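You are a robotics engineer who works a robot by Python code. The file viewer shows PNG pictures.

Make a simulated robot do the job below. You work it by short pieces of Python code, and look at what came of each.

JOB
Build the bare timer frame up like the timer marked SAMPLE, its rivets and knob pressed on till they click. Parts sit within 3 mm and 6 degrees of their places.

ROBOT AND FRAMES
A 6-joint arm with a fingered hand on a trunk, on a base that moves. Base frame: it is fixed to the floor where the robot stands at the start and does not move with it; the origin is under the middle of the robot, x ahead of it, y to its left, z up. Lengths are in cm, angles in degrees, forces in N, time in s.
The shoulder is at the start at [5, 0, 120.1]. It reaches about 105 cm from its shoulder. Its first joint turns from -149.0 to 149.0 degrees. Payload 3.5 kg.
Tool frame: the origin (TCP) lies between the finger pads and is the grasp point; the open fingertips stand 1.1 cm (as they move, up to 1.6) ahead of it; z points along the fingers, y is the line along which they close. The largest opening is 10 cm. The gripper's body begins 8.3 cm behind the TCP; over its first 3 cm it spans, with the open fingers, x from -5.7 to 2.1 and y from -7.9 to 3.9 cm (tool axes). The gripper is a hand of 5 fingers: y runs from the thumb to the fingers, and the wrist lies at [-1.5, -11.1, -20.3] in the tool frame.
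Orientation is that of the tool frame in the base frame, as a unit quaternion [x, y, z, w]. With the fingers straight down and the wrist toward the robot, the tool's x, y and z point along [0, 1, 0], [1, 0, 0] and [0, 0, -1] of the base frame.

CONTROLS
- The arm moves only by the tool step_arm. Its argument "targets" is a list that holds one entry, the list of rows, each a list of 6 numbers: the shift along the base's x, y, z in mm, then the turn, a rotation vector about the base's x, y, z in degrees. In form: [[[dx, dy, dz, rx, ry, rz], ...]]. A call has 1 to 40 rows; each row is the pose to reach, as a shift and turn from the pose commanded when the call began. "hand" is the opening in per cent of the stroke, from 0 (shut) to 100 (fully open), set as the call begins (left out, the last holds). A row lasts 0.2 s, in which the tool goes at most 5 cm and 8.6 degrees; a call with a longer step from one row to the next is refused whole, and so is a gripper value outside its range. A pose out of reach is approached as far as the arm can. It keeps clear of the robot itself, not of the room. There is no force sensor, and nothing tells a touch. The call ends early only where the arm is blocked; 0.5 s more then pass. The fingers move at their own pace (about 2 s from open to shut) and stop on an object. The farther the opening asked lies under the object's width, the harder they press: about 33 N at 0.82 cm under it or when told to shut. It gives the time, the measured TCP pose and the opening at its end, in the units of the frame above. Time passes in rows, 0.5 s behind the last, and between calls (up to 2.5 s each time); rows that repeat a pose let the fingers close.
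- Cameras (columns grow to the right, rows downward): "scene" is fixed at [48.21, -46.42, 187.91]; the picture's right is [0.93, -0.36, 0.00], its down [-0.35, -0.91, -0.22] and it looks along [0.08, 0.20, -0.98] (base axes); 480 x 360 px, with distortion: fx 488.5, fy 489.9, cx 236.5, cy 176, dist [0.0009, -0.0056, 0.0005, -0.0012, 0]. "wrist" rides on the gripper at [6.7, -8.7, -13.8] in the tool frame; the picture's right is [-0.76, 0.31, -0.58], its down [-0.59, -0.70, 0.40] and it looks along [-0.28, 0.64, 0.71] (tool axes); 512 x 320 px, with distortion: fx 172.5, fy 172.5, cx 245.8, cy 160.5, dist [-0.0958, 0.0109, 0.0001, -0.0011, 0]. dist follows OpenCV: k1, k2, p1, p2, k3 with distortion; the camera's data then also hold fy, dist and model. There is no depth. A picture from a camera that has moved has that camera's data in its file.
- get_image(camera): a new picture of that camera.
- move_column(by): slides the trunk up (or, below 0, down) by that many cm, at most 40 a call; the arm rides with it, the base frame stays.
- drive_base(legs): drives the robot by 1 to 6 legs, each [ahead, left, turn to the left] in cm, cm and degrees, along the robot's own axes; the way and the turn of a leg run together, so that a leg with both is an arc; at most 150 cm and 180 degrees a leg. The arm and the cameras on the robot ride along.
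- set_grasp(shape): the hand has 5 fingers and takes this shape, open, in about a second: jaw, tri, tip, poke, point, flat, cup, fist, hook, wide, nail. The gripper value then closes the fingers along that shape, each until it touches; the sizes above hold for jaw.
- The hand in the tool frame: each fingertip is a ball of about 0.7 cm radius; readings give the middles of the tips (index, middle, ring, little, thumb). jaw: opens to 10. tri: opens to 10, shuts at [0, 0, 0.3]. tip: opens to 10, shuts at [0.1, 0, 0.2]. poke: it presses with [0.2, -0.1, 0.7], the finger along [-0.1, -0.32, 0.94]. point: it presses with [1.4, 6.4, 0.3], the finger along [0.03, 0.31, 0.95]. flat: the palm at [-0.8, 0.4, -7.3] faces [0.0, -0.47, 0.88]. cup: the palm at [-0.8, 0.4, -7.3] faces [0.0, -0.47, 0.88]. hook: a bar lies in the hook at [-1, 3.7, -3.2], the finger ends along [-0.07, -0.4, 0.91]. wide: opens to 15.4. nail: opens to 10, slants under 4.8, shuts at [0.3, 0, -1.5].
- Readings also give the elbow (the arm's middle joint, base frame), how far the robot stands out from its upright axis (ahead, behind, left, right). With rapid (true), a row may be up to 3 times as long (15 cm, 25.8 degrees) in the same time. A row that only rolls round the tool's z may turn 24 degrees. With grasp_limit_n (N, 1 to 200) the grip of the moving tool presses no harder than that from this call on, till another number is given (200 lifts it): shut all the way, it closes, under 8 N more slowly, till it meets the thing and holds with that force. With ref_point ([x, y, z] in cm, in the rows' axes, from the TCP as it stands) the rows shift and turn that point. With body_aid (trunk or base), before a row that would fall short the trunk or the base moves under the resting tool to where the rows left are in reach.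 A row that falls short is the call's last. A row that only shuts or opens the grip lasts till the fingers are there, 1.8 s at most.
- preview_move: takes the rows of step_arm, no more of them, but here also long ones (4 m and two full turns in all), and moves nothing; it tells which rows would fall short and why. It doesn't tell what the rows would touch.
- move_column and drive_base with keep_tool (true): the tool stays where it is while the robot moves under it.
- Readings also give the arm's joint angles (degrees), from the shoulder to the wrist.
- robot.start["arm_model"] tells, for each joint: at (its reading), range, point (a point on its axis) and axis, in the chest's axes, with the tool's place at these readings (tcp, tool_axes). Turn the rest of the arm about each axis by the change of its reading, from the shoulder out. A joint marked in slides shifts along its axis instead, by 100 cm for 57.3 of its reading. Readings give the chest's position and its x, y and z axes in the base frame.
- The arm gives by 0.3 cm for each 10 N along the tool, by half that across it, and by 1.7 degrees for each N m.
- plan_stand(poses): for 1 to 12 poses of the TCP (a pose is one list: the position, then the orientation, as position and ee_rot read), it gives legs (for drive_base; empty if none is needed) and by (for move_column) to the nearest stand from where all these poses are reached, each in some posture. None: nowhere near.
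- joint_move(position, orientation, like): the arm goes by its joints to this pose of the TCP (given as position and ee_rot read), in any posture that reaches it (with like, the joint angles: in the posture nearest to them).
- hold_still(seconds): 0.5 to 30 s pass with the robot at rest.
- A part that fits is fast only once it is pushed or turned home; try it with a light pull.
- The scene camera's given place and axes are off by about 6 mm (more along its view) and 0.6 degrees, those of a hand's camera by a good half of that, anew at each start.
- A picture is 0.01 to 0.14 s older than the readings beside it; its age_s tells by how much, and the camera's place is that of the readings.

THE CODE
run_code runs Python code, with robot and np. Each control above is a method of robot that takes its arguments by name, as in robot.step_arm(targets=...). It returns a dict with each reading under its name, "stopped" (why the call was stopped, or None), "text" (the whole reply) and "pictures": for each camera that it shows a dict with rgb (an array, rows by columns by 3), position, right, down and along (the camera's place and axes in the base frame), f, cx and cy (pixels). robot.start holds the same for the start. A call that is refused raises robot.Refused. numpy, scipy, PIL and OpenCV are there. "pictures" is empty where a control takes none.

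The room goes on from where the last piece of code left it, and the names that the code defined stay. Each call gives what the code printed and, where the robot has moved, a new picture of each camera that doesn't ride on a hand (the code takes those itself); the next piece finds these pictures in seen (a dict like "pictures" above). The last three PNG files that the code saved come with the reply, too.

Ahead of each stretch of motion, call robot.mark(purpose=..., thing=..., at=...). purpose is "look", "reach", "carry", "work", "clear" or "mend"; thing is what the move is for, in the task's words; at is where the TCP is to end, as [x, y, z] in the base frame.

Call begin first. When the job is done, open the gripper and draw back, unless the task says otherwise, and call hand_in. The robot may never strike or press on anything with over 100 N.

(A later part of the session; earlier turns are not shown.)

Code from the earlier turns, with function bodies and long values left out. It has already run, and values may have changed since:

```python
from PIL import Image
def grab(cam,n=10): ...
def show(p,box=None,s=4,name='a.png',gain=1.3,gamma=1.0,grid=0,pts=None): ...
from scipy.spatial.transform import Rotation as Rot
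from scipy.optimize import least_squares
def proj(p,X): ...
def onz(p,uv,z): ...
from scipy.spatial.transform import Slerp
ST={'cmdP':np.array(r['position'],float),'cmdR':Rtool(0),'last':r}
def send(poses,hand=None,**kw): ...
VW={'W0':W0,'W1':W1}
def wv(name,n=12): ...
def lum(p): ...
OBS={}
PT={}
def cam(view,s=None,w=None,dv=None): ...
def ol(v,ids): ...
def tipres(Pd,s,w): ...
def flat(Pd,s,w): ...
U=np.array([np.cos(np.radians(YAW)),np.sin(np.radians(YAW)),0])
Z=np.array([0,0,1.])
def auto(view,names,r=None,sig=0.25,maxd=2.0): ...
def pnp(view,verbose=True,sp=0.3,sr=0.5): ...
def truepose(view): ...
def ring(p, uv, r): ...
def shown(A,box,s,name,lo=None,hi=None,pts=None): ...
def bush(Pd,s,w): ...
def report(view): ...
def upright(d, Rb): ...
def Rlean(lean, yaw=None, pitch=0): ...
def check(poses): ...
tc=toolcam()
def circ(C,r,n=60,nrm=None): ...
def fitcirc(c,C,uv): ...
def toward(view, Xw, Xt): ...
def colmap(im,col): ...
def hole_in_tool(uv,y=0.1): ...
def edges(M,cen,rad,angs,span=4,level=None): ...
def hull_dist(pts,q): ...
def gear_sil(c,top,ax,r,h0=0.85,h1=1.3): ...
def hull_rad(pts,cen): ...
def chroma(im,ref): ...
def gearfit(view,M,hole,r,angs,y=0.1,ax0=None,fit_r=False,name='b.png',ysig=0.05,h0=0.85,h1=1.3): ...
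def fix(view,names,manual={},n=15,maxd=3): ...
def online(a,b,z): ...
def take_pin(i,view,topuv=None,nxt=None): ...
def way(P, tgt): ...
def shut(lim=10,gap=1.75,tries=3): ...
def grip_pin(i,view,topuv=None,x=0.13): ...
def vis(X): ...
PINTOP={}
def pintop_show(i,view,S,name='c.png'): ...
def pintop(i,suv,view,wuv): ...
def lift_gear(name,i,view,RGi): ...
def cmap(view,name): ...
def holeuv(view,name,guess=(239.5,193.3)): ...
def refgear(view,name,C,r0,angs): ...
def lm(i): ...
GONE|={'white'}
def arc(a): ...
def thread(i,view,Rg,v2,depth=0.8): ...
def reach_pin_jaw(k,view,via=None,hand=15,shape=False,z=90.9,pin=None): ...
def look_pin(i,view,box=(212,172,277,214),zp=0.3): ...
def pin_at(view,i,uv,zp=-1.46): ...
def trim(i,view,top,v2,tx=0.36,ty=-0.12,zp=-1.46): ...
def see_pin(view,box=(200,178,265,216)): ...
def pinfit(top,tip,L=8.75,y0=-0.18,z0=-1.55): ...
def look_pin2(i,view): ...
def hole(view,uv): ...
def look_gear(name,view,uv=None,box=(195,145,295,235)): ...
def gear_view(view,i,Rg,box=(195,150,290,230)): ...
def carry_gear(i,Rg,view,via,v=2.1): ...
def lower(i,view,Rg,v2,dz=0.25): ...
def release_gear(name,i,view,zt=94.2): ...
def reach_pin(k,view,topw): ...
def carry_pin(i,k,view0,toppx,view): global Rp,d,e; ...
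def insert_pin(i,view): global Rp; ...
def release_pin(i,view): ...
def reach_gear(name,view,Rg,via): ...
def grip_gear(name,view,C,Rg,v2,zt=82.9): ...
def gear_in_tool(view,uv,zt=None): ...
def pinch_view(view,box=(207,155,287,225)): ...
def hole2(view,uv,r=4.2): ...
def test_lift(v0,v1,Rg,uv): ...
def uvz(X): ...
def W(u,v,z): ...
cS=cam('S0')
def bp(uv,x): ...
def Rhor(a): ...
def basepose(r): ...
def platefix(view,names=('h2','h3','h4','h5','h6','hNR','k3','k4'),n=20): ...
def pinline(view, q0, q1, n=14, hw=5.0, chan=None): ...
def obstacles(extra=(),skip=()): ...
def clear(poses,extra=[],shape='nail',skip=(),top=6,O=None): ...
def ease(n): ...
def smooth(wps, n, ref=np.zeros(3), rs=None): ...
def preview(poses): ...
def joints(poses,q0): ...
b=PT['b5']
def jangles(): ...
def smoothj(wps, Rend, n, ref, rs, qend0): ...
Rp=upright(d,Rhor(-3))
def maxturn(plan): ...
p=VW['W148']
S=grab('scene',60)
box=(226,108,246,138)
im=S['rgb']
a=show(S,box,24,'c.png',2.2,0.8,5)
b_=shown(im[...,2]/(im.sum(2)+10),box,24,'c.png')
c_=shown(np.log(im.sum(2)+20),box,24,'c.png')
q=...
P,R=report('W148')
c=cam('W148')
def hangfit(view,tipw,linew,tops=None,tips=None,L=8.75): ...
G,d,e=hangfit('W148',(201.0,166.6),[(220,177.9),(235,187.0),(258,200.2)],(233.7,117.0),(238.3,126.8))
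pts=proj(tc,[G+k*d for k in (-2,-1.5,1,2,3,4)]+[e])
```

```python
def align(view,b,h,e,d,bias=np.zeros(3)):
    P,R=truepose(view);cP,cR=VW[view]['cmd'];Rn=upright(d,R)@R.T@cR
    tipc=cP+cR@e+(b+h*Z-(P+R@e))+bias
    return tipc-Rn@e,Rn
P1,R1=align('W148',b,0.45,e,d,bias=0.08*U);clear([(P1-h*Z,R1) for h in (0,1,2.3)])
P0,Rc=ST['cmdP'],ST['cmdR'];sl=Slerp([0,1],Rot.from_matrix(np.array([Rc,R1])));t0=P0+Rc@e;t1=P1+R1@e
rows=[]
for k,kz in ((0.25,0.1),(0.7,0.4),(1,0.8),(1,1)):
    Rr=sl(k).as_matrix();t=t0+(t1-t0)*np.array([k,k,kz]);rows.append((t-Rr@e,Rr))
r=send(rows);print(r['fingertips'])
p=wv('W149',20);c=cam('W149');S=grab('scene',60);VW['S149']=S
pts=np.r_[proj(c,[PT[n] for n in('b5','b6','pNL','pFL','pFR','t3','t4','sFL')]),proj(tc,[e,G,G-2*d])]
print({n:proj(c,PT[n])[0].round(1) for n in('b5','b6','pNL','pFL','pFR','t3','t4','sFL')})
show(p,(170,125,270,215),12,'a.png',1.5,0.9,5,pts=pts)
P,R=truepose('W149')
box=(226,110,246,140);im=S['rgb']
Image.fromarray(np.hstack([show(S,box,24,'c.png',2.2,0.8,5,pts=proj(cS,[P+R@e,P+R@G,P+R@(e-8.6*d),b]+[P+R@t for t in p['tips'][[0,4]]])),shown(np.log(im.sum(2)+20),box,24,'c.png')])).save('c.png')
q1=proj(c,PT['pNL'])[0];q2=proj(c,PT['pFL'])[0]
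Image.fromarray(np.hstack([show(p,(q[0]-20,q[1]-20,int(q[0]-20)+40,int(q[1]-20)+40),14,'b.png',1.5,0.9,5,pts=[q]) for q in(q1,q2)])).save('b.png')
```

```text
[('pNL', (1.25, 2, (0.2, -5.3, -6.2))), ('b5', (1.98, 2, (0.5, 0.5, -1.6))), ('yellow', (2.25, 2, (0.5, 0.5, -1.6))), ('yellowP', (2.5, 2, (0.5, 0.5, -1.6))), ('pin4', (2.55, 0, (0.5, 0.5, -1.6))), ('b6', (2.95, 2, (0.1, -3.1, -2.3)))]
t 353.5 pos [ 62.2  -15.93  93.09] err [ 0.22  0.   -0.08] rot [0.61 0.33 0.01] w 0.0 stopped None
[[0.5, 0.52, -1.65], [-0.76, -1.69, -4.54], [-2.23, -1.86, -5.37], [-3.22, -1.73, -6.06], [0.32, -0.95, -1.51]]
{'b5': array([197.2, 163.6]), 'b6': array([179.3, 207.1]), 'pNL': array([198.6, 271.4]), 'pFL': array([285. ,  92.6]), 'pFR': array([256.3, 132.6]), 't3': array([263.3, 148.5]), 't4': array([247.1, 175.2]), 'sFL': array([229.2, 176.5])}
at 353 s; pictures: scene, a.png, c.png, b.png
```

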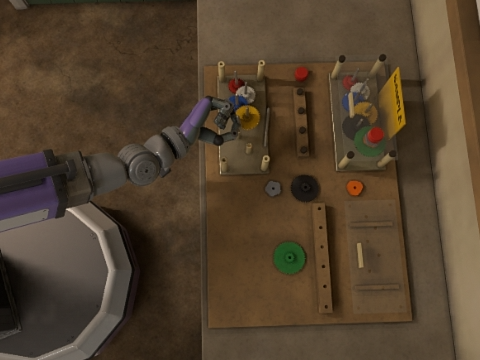

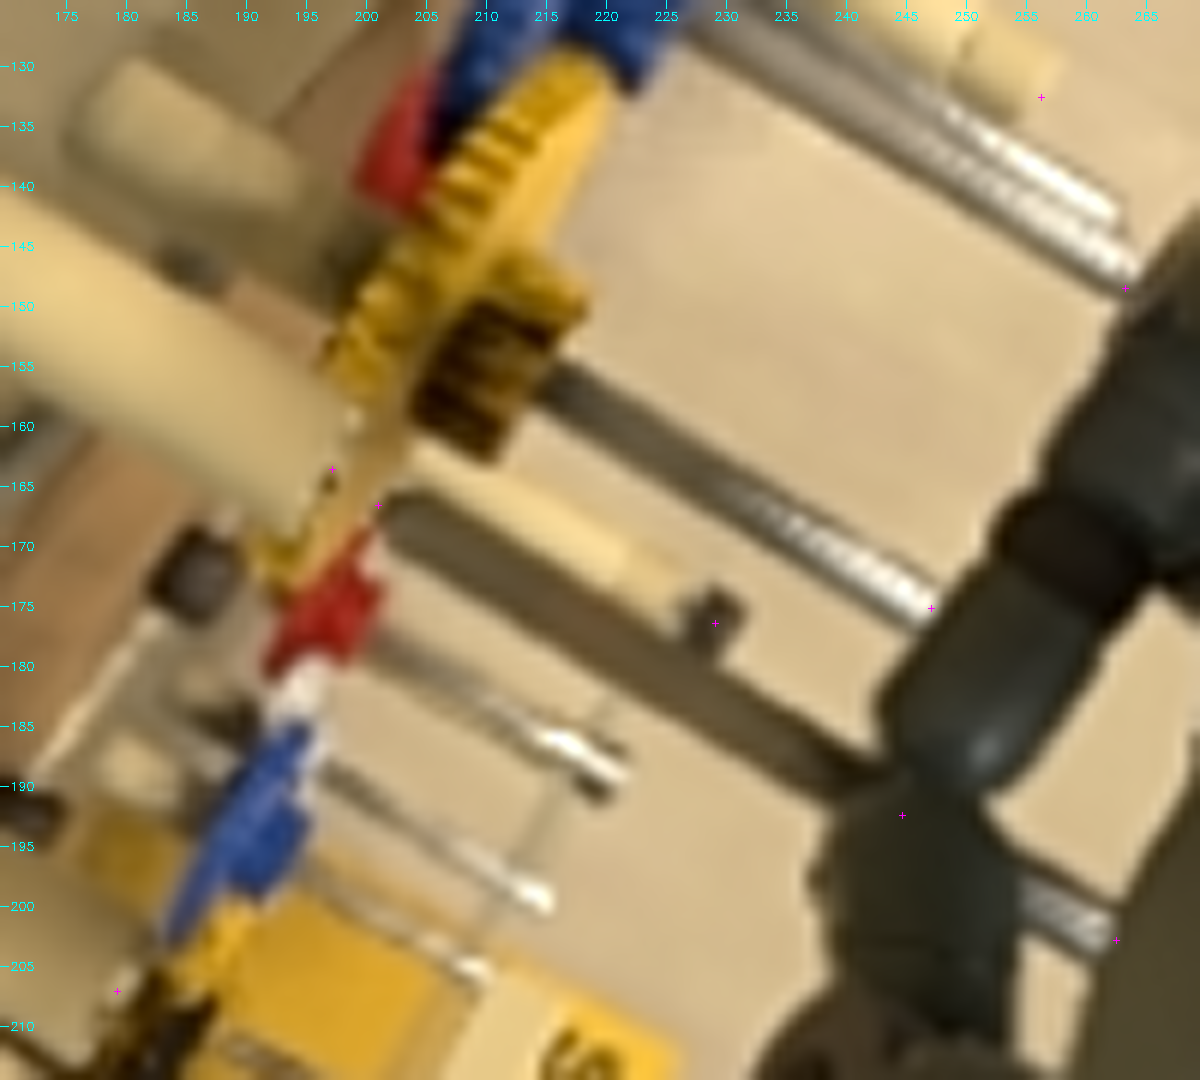

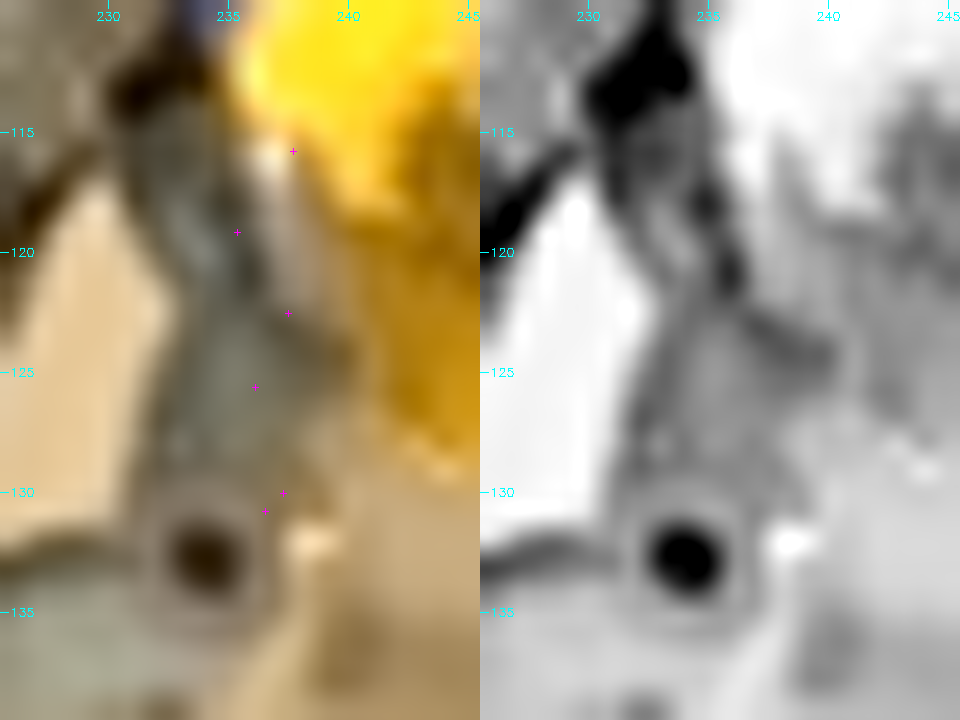

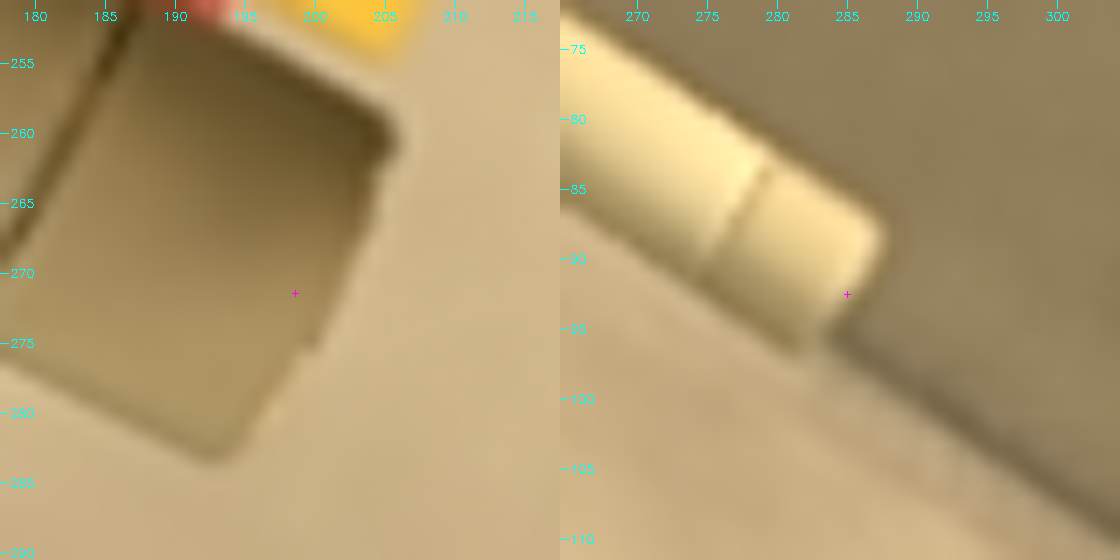

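```python
np.set_printoptions(linewidth=200)
im=S['rgb']
print('cols 233..243')
for v in range(113,134): print(v,np.round(im[v,233:244,2]).astype(int),np.round(im[v,233:244,0]).astype(int))
print('pin 4 for comparison, cols 243..252',proj(cS,[PINTOP[3],PT['b4']+1.35*Z]))
for v in range(105,115): print(v,np.round(im[v,243:253,2]).astype(int))
box=(228,110,246,140)
Image.fromarray(np.hstack([show(s,box,24,'c.png',1.8,0.9,5) for s in(VW['S0'],VW['S148'],S)])).save('c.png')
```

```text
cols 233..243
113 [ 0  0 18 47 24 15 11 10  9 11  3] [ 12  21  69 135 140 143 141 140 134 128 109]
114 [15 15 12 34 36 26 19 13 13 10  4] [ 27  37  57 109 135 139 140 136 130 116  95]
115 [19 20 16 32 46 23 25 16 13  2  0] [ 30  38  47  82 115 110 128 129 123  97  71]
116 [17 21 21 52 80 24 18 24 18  5  0] [ 27  35  42  82 122  84 102 125 120  93  65]
117 [23 25 18 40 66 30 19 30 21  0  0] [ 31  35  32  58  92  71  84 119 115  84  61]
118 [33 24 13 28 51 34 16 23 19 16  0] [ 41  31  23  42  71  66  68  96 101  94  68]
119 [40 33 21 29 50 41 22  8  0  2  4] [47 39 27 39 67 67 64 67 68 72 69]
120 [33 44 28 20 42 42 30 18  5  2  0] [43 50 33 28 56 65 66 69 67 67 61]
121 [28 34 27 15 35 42 33 24  9  7  1] [41 41 32 23 48 63 65 71 69 72 66]
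122 [36 30 26 22 32 38 30 25 10  7  5] [54 39 33 30 44 56 59 69 68 73 74]
123 [34 28 30 28 20 23 25 24 14  6  5] [52 38 38 37 32 40 51 64 70 72 75]
124 [26 29 36 33 25 19 18 14 19  6  3] [42 38 44 42 36 34 40 49 70 70 74]
125 [25 30 39 36 29 24 20 17 22  7  2] [37 39 47 46 41 39 42 50 71 69 73]
126 [25 32 38 35 31 27 27 26 23  6  0] [35 40 47 45 44 43 50 59 71 67 71]
127 [27 32 36 36 33 32 38 35 33 15  5] [36 41 46 48 48 52 64 70 81 77 76]
128 [35 30 36 34 29 35 43 38 34 28 29] [45 39 48 49 48 58 73 74 80 84 95]
129 [29 30 32 30 29 27 38 41 40 39 35] [41 42 45 47 50 54 70 77 81 86 89]
130 [35 37 37 32 29 28 30 47 47 45 42] [48 51 52 50 53 59 65 83 84 85 85]
131 [32 29 38 38 27 35 33 46 46 49 48] [46 43 53 56 52 70 71 83 82 85 86]
132 [14  6 14 32 34 69 66 45 44 50 50] [ 27  18  28  49  60 105 106  84  80  86  86]
133 [11  0  7 30 34 54 40 39 43 49 49] [24 12 20 46 58 89 80 76 78 84 86]
pin 4 for comparison, cols 243..252 [[247.08 107.81]
 [246.45 115.21]]
105 [26 19 37 40 42 25 18  0  0  0]
106 [35 34 33 43 37 35 28 22 20  3]
107 [22 20 26 37 30 22 29 22 28 25]
108 [13 15 33 60 48 10 32 16 14 19]
109 [11 13 26 30 24  7 31 15 12 12]
110 [10 18 28 28 22 10 31 13 11 11]
111 [ 8 17 27 26 21 15 32 16 12 13]
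112 [13 22 24 23 20 15 19  2 16 13]
113 [ 3  1 19 22 21 14  2  8 18 15]
114 [ 4  0 21 22 20 16  1  0  0  0]
at 353 s; pictures: c.png
```

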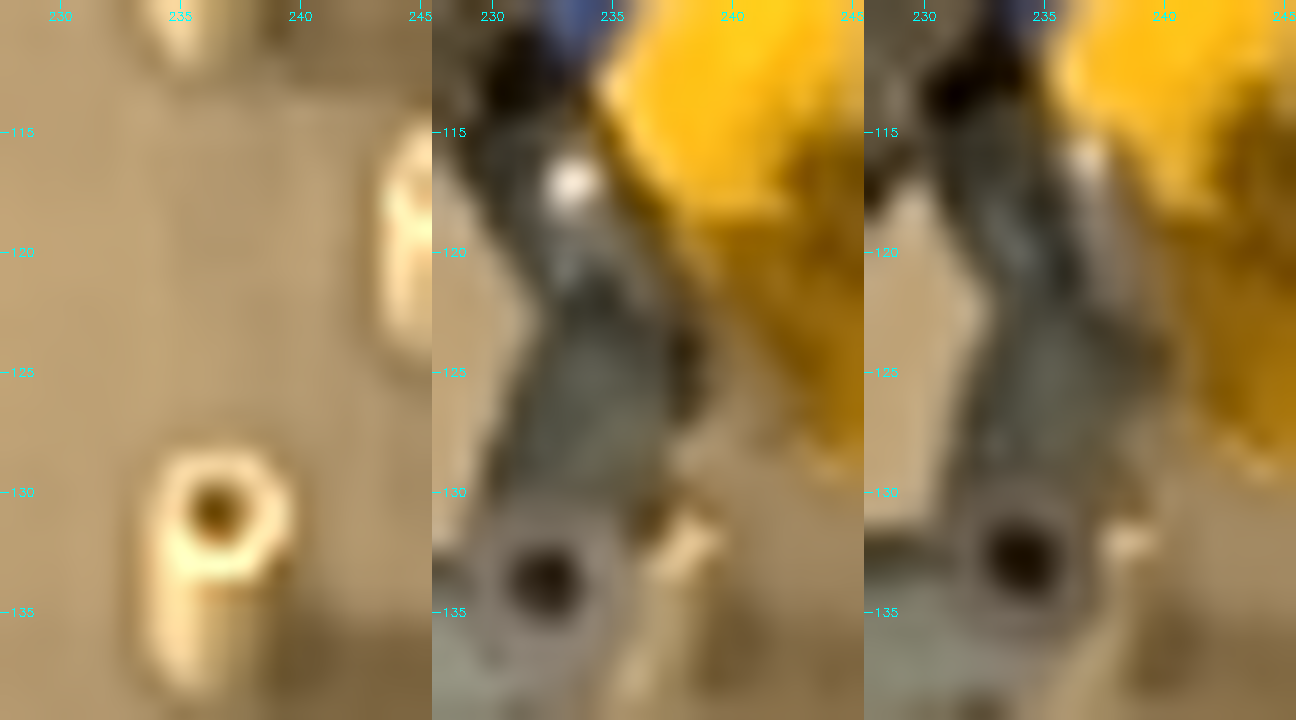

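```python
P1=ST['cmdP']+W(-0.32,-0.16,0);R1=ST['cmdR']
r=send([(P1-h*Z,R1) for h in (0.0,0.2,0.55,0.9)]);print(r['fingertips'])
p=wv('W150',20);c=cam('W150');S=grab('scene',40)
show(p,(170,135,270,215),12,'a.png',1.5,0.9,5,pts=np.r_[proj(c,[b]),proj(tc,[e,G,G-2*d])])
show(S,(226,110,246,140),24,'c.png',2.0,0.8,5,pts=proj(cS,[b]))
```

```text
t 354.6 pos [ 61.83 -16.06  92.29] err [ 0.21 -0.08  0.02] rot [0.65 0.07 0.1 ] w 0.0 stopped None
[[0.54, 0.42, -1.54], [-0.76, -1.69, -4.54], [-2.23, -1.86, -5.37], [-3.22, -1.73, -6.06], [0.16, -0.85, -1.43]]
at 355 s; pictures: scene, a.png, c.png
```

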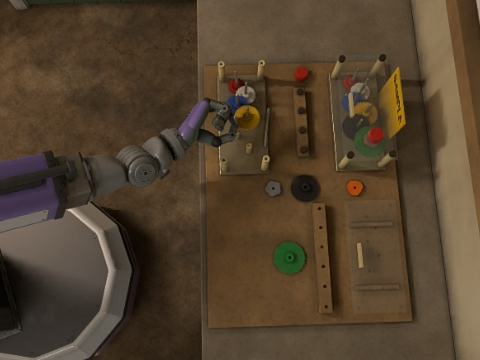

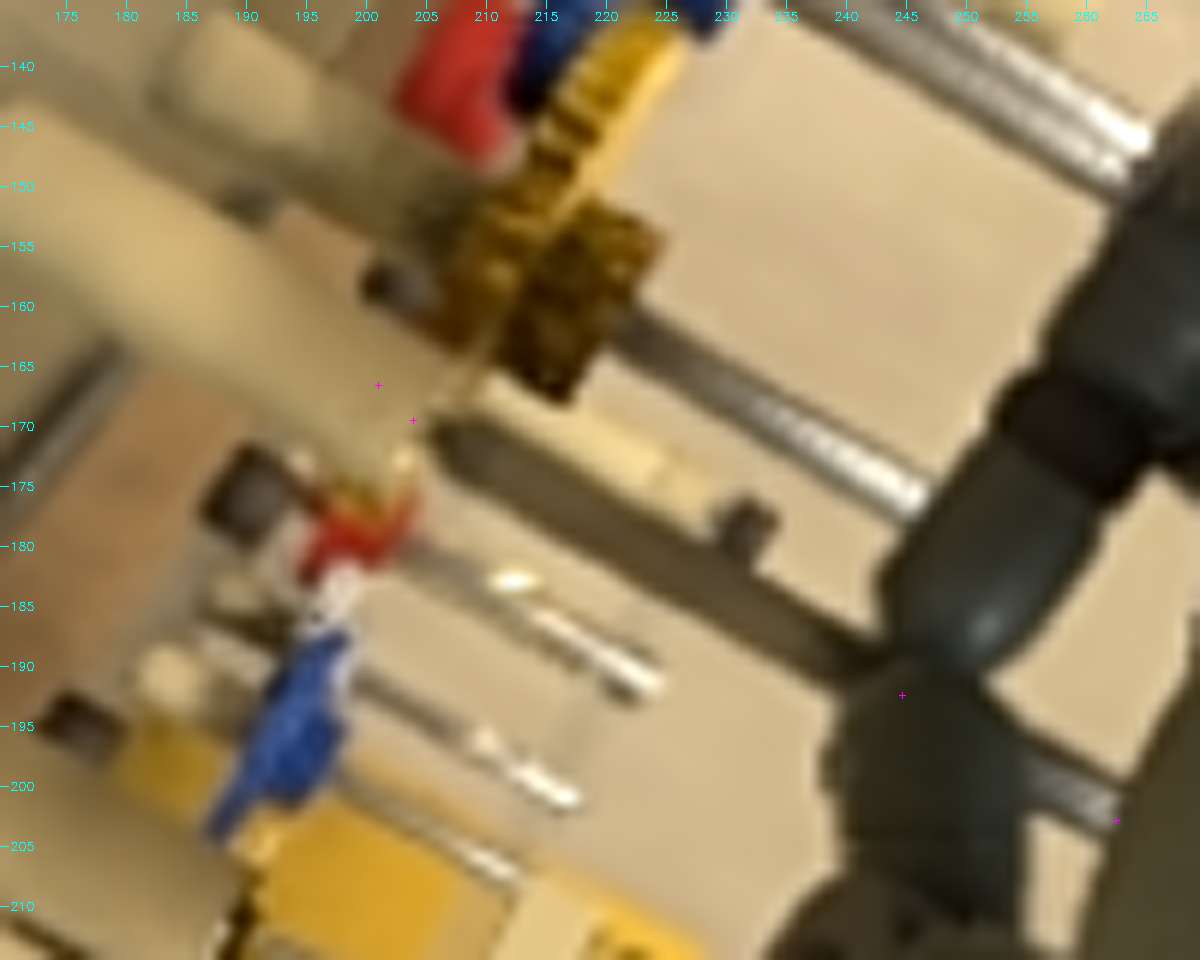

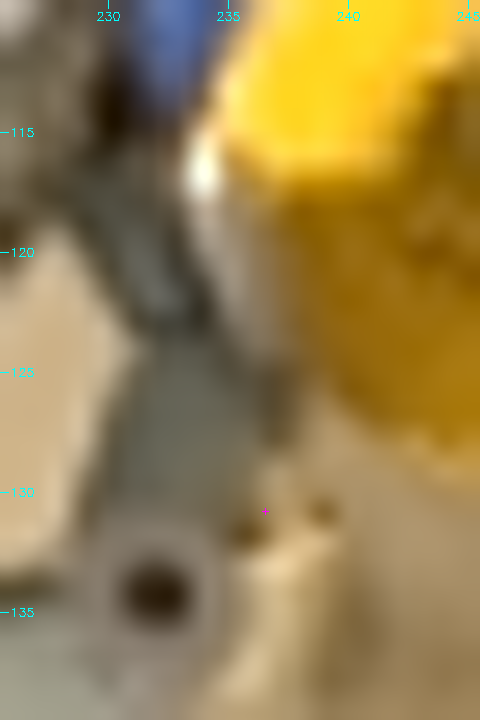

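```python
VW['S150']=S
q1=proj(c,PT['pNL'])[0];q2=proj(c,PT['pFL'])[0];q3=proj(c,b)[0]
Image.fromarray(np.hstack([show(p,(q[0]-18,q[1]-18,int(q[0]-18)+36,int(q[1]-18)+36),14,'b.png',1.5,0.9,5,pts=[q]) for q in(q1,q2,q3)])).save('b.png')
P,R=truepose('W150')
for tp in ((238.8,130.8),):
    print(uvz(onz(cS,[tp],88.15)-b),uvz(onz(cS,[(234.4,116.5)],96.7)-b))
G,d,e=hangfit('W150',(205.2,170.2),[(220,179.4),(235,187.7),(258,199.7)],(234.4,116.4),(238.8,130.8))
print('tip-bush',uvz(P+R@e-b),'dir',uvz(R@d)*57.3)
box=(228,110,248,140);im=VW['S148']['rgb'];im2=VW['S149']['rgb']
Image.fromarray(np.hstack([shown(np.log(x.sum(2)+20),box,24,'c.png',lo=4.7,hi=5.6) for x in(im,im2,S['rgb'])])).save('c.png')
```

```text
[[ 0.48 -0.03  0.08]] [[-0.45  0.09  8.63]]
G [ 0.35 -0.15 -1.03] tilt y,z [ 4.07 18.02] len 4.22 res [-0.2  1.2 -0.8  1.4 -1.1 -1.3  0.5  0.   0.9 -0.9 -0.9]
tip-bush [[0.39 0.17 0.1 ]] dir [[  5.73   1.15 -56.73]]
at 355 s; pictures: b.png, c.png
```

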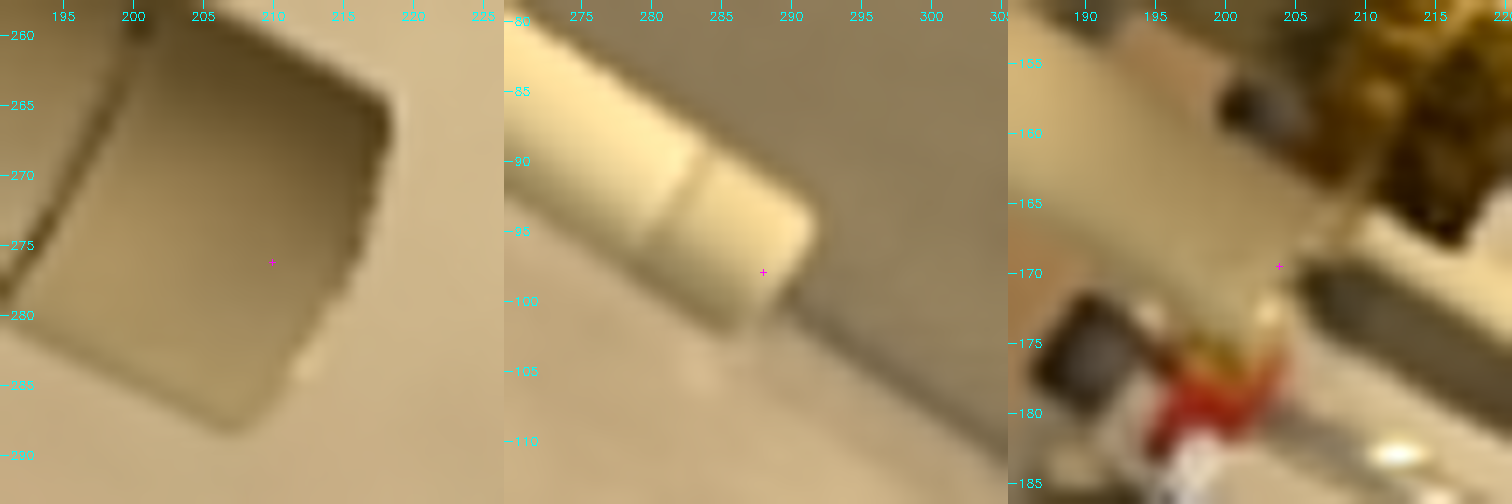

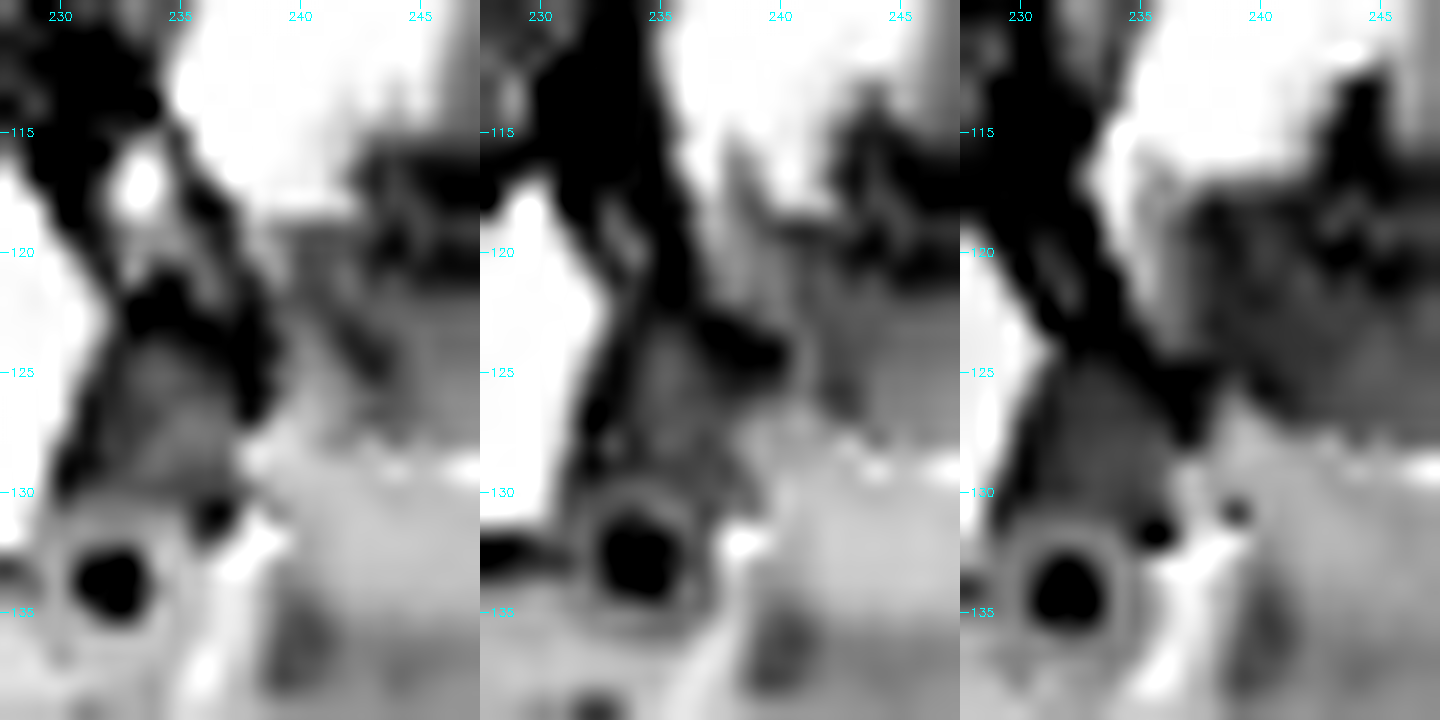

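```python
def goto_tip(P1,R1,e,ks=((0.1,0.6),(0.45,1),(0.85,1),(1,1))):
    P0,Rc=ST['cmdP'],ST['cmdR'];sl=Slerp([0,1],Rot.from_matrix(np.array([Rc,R1])));t0=P0+Rc@e;t1=P1+R1@e
    rows=[]
    for k,kz in ks:
        Rr=sl(k).as_matrix();t=t0+(t1-t0)*np.array([k,k,kz]);rows.append((t-Rr@e,Rr))
    return rows
P,R=truepose('W150');R1=upright(d,R)@R.T@ST['cmdR'];t1=ST['cmdP']+ST['cmdR']@e+W(-0.43,-0.12,0.2);P1=t1-R1@e
clear([(P1-h*Z,R1) for h in (0,1,2.0)])
r=send(goto_tip(P1,R1,e));print(r['fingertips'])
p=wv('W151',20);c=cam('W151');S=grab('scene',50);VW['S151']=S
show(p,(170,135,270,215),12,'a.png',1.5,0.9,5,pts=np.r_[proj(c,[b]),proj(tc,[e,G,G-2*d])])
box=(226,110,246,140)
Image.fromarray(np.hstack([show(S,box,24,'c.png',2.0,0.8,5,pts=proj(cS,[b,b+8.8*Z])),shown(np.log(S['rgb'].sum(2)+20),box,24,'c.png',lo=4.7,hi=5.6)])).save('c.png')
```

```text
[('pNL', (1.26, 2, (0.2, -5.3, -6.2))), ('b5', (1.66, 2, (0.5, 0.5, -1.6))), ('yellow', (2.07, 2, (0.5, 0.5, -1.6))), ('yellowP', (2.64, 2, (0.5, 0.5, -1.6))), ('pin4', (2.94, 0, (0.5, 0.5, -1.6))), ('b6', (3.01, 2, (0.1, -3.1, -2.3)))]
t 355.7 pos [ 61.79 -16.19  92.12] err [ 0.19 -0.18 -0.26] rot [0.58 0.25 0.01] w 0.0 stopped None
[[0.54, 0.42, -1.54], [-0.76, -1.69, -4.54], [-2.23, -1.86, -5.37], [-3.22, -1.73, -6.06], [0.16, -0.85, -1.43]]
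at 356 s; pictures: scene, a.png, c.png
```

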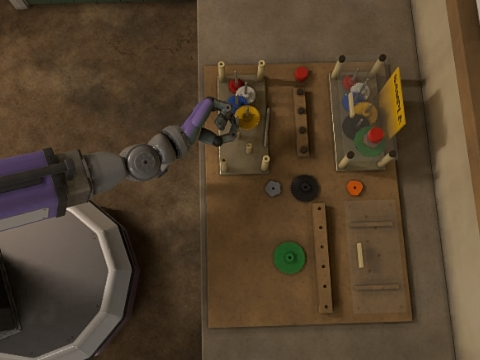

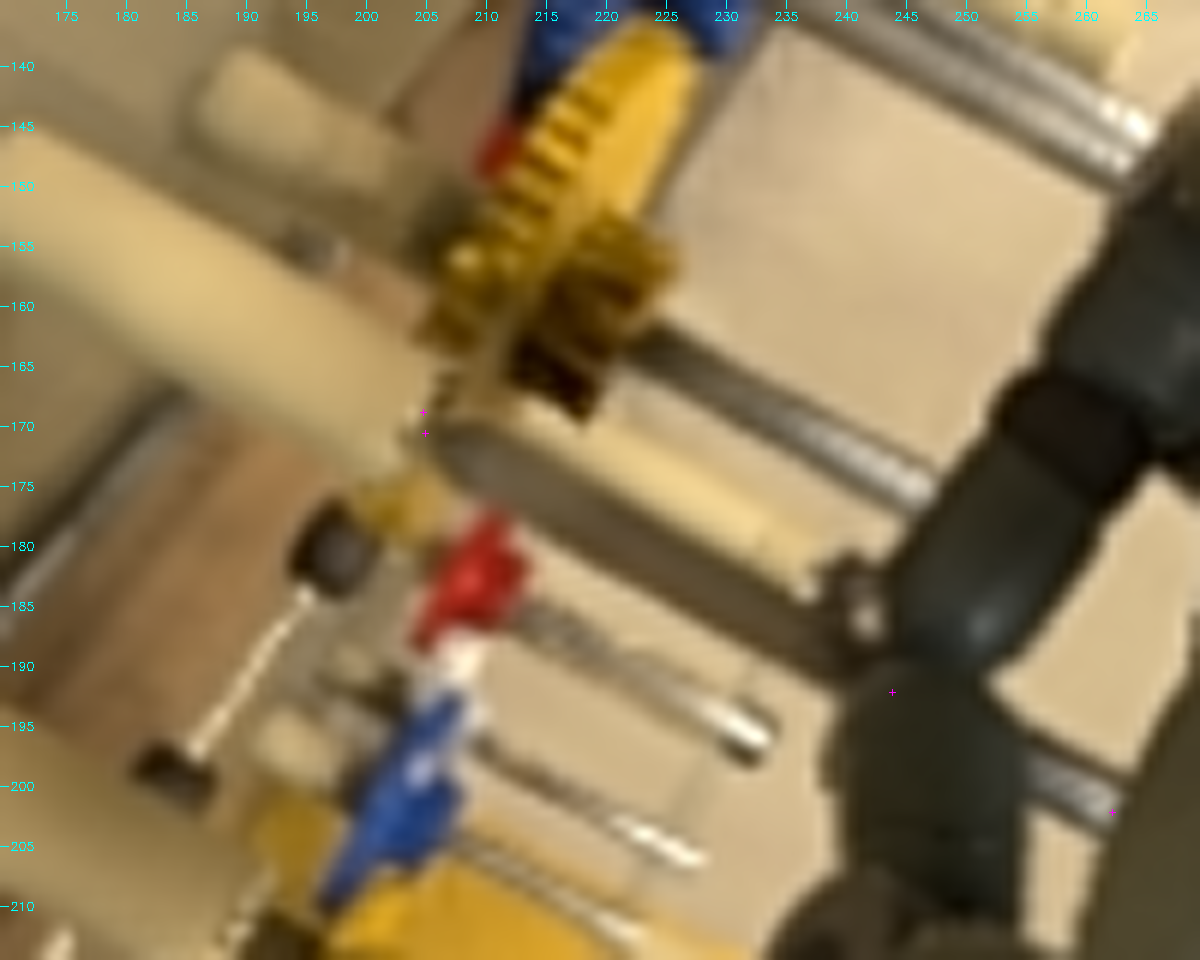

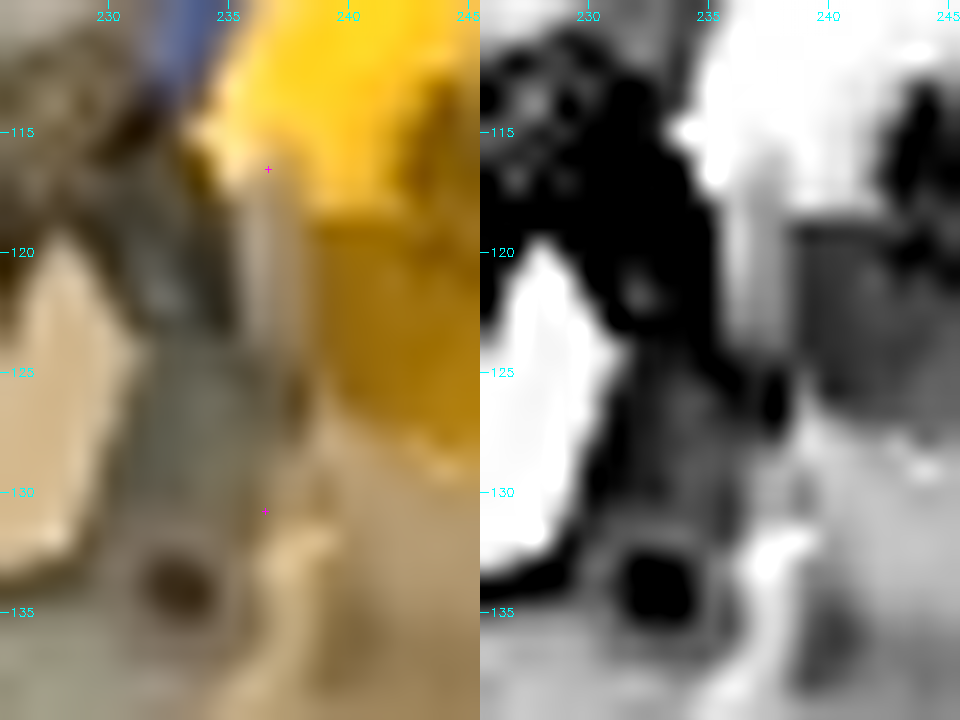

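```python
P1=ST['cmdP']+W(-0.17,0.0,0);R1=ST['cmdR']
r=send([(P1-h*Z,R1) for h in (0.0,0.15,0.45,0.75)]);print(r['fingertips'])
p=wv('W152',20);c=cam('W152');S=grab('scene',50);VW['S152']=S
show(p,(170,135,270,215),12,'a.png',1.5,0.9,5,pts=np.r_[proj(c,[b]),proj(tc,[e,G,G-2*d])])
Image.fromarray(np.hstack([show(S,box,24,'c.png',2.0,0.8,5,pts=proj(cS,[b,b+8.2*Z])),shown(np.log(S['rgb'].sum(2)+20),box,24,'c.png',lo=4.7,hi=5.6)])).save('c.png')
```

```text
t 356.8 pos [ 61.67 -16.14  91.69] err [ 0.23 -0.19  0.06] rot [0.52 0.27 0.1 ] w 0.0 stopped None
[[0.54, 0.42, -1.54], [-0.76, -1.69, -4.54], [-2.23, -1.86, -5.37], [-3.22, -1.73, -6.06], [0.21, -0.9, -1.52]]
at 357 s; pictures: scene, a.png, c.png
```

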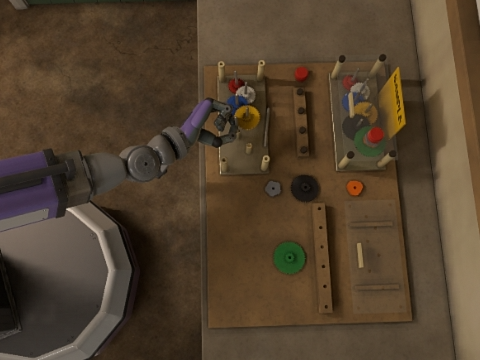

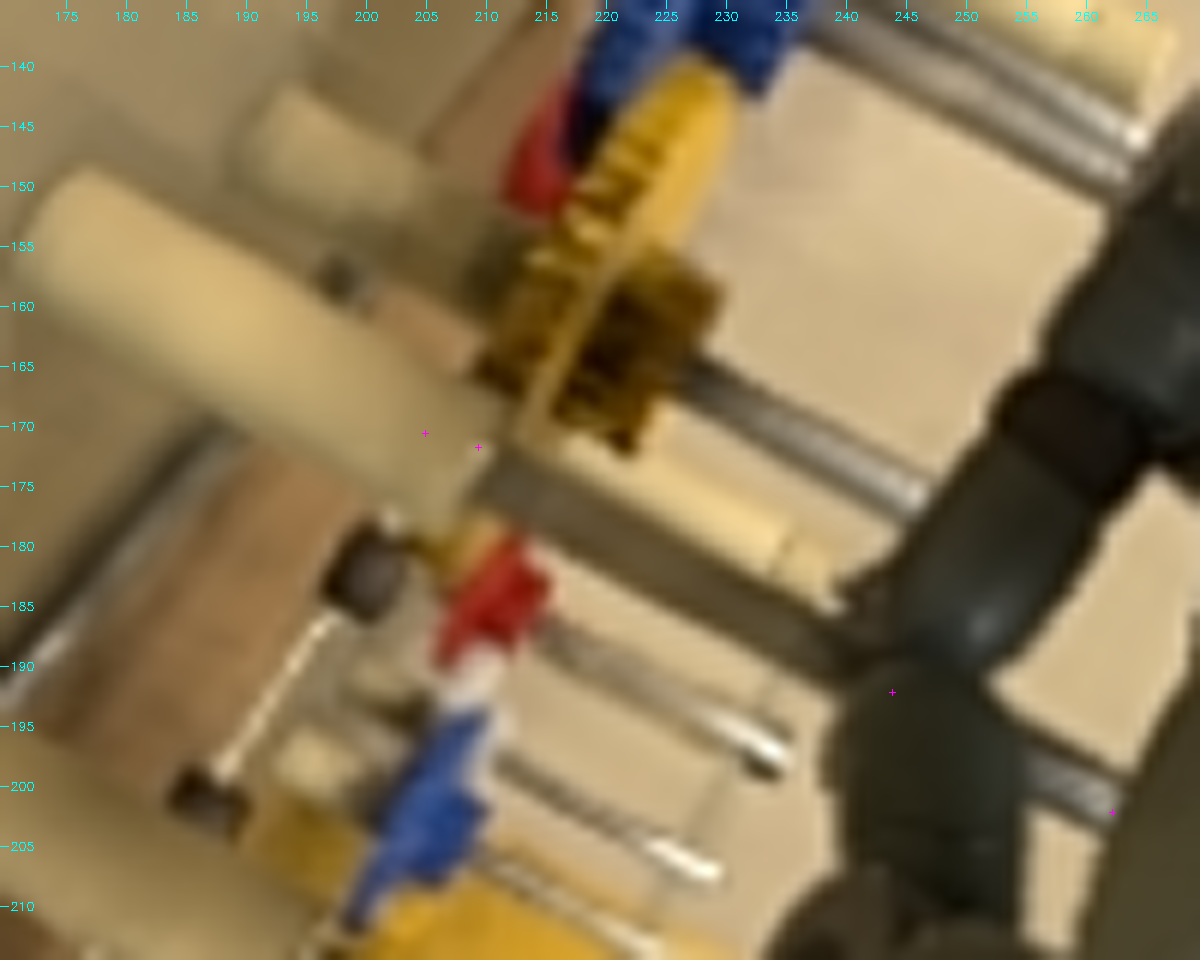

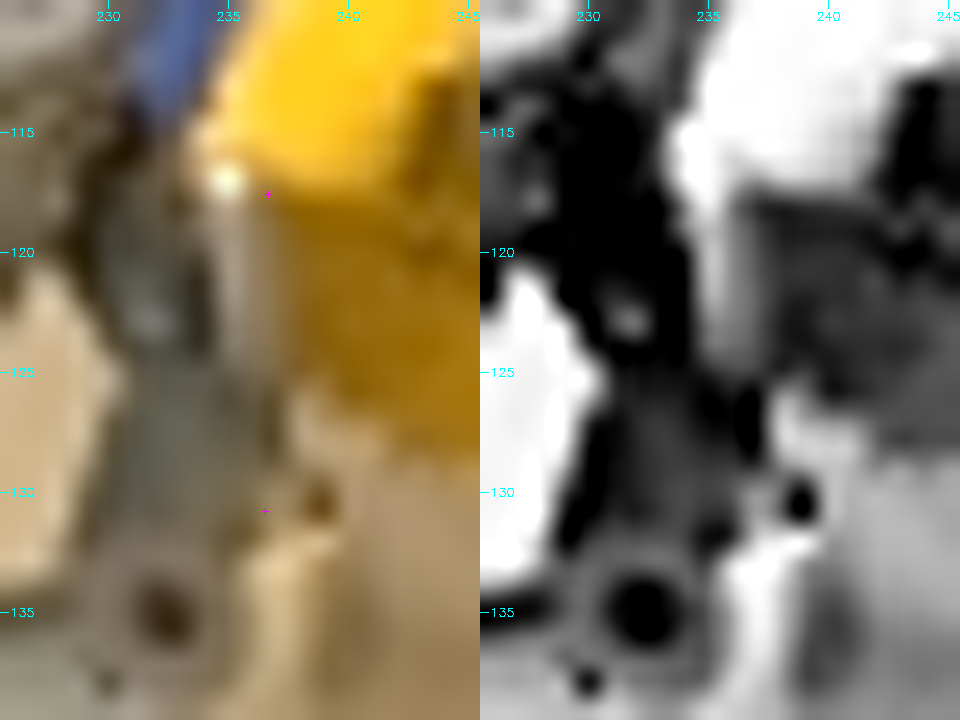

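```python
P1=ST['cmdP'].copy();R1=ST['cmdR']
r=send([(P1-h*Z+W(0.12,0,0)*k,R1) for h,k in ((0.25,0.7),(0.7,1),(1.2,1),(1.5,1))]);print(r['fingertips'])
p=wv('W153',20);c=cam('W153');S=grab('scene',30)
show(p,(170,135,270,215),12,'a.png',1.5,0.9,5,pts=np.r_[proj(c,[b]),proj(tc,[e,G,G-2*d])])
show(S,(222,105,250,140),22,'c.png',2.0,0.8,5,pts=proj(cS,[b,b+6.7*Z]))
```

```text
t 357.9 pos [ 61.59 -16.19  90.2 ] err [ 0.04 -0.2   0.07] rot [0.52 0.27 0.1 ] w 0.0 stopped None
[[0.54, 0.42, -1.54], [-0.76, -1.69, -4.54], [-2.23, -1.86, -5.37], [-3.22, -1.73, -6.06], [0.21, -0.88, -1.49]]
at 358 s; pictures: scene, a.png, c.png
```

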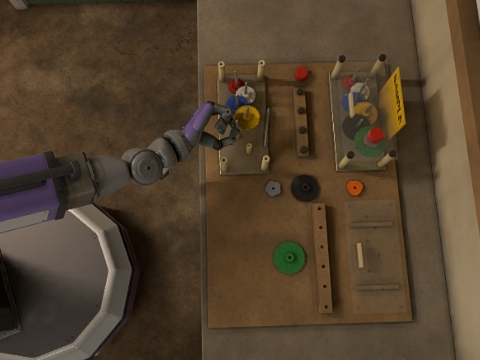

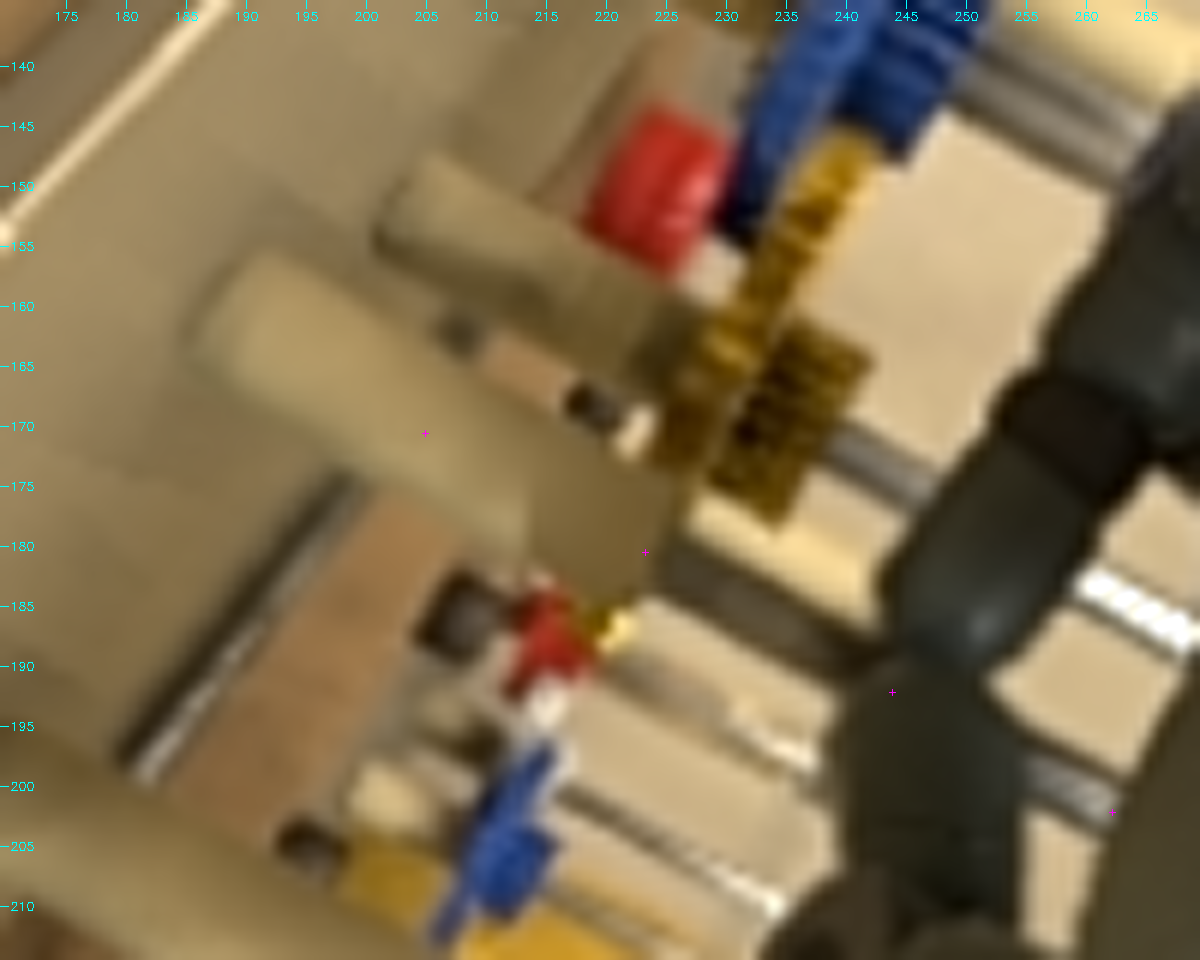

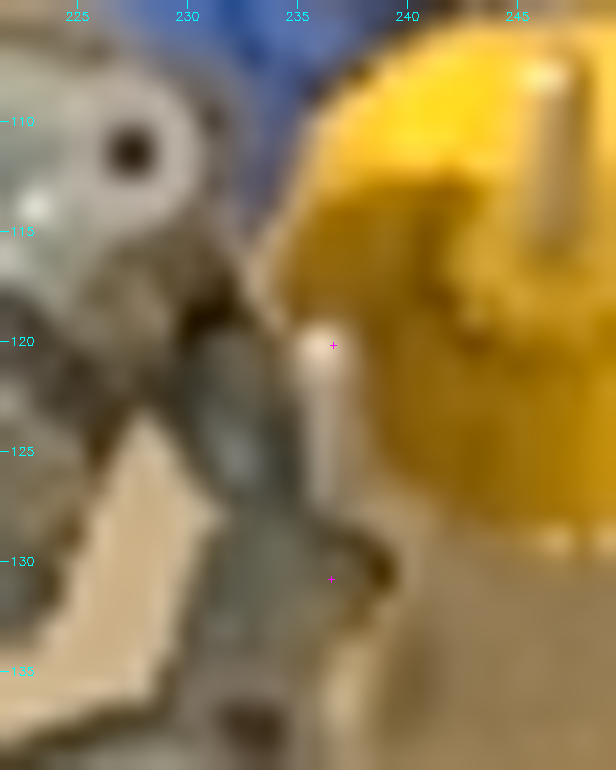

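```python
P1=ST['cmdP'].copy();R1=ST['cmdR']
robot.mark(purpose='clear',thing='axle pin 5',at=[float(x) for x in P1+5*Z-0.8*U])
r=send([(P1,R1),(P1,R1),(P1+0.3*Z-0.05*U,R1),(P1+1.5*Z-0.3*U,R1),(P1+3.2*Z-0.5*U,R1),(P1+4.6*Z-0.5*U,R1),(P1+5.2*Z-0.4*U,R1)],hand=15,grasp_limit_n=200);print(r['fingertips'])
GONE.add('b5')
p=wv('W154',20);c=cam('W154');S=grab('scene',20)
show(p,(130,110,270,220),9,'a.png',1.5,0.9,10,pts=proj(c,[b,b*[1,1,0]+93.05*Z,PT['t4'],PT['t3']]))
show(S,(222,105,250,140),22,'c.png',2.0,0.8,5,pts=proj(cS,[b,b*[1,1,0]+92.96*Z]))
```

```text
t 360.5 pos [ 61.27 -16.06  95.29] err [ 0.09 -0.2  -0.04] rot [0.61 0.41 0.01] w 1.49 stopped None
[[0.3, 1.45, -1.53], [-0.91, -1.17, -3.35], [-2.29, -1.73, -4.13], [-3.31, -1.56, -4.87], [0.26, -1.5, -1.46]]
at 361 s; pictures: scene, a.png, c.png
```

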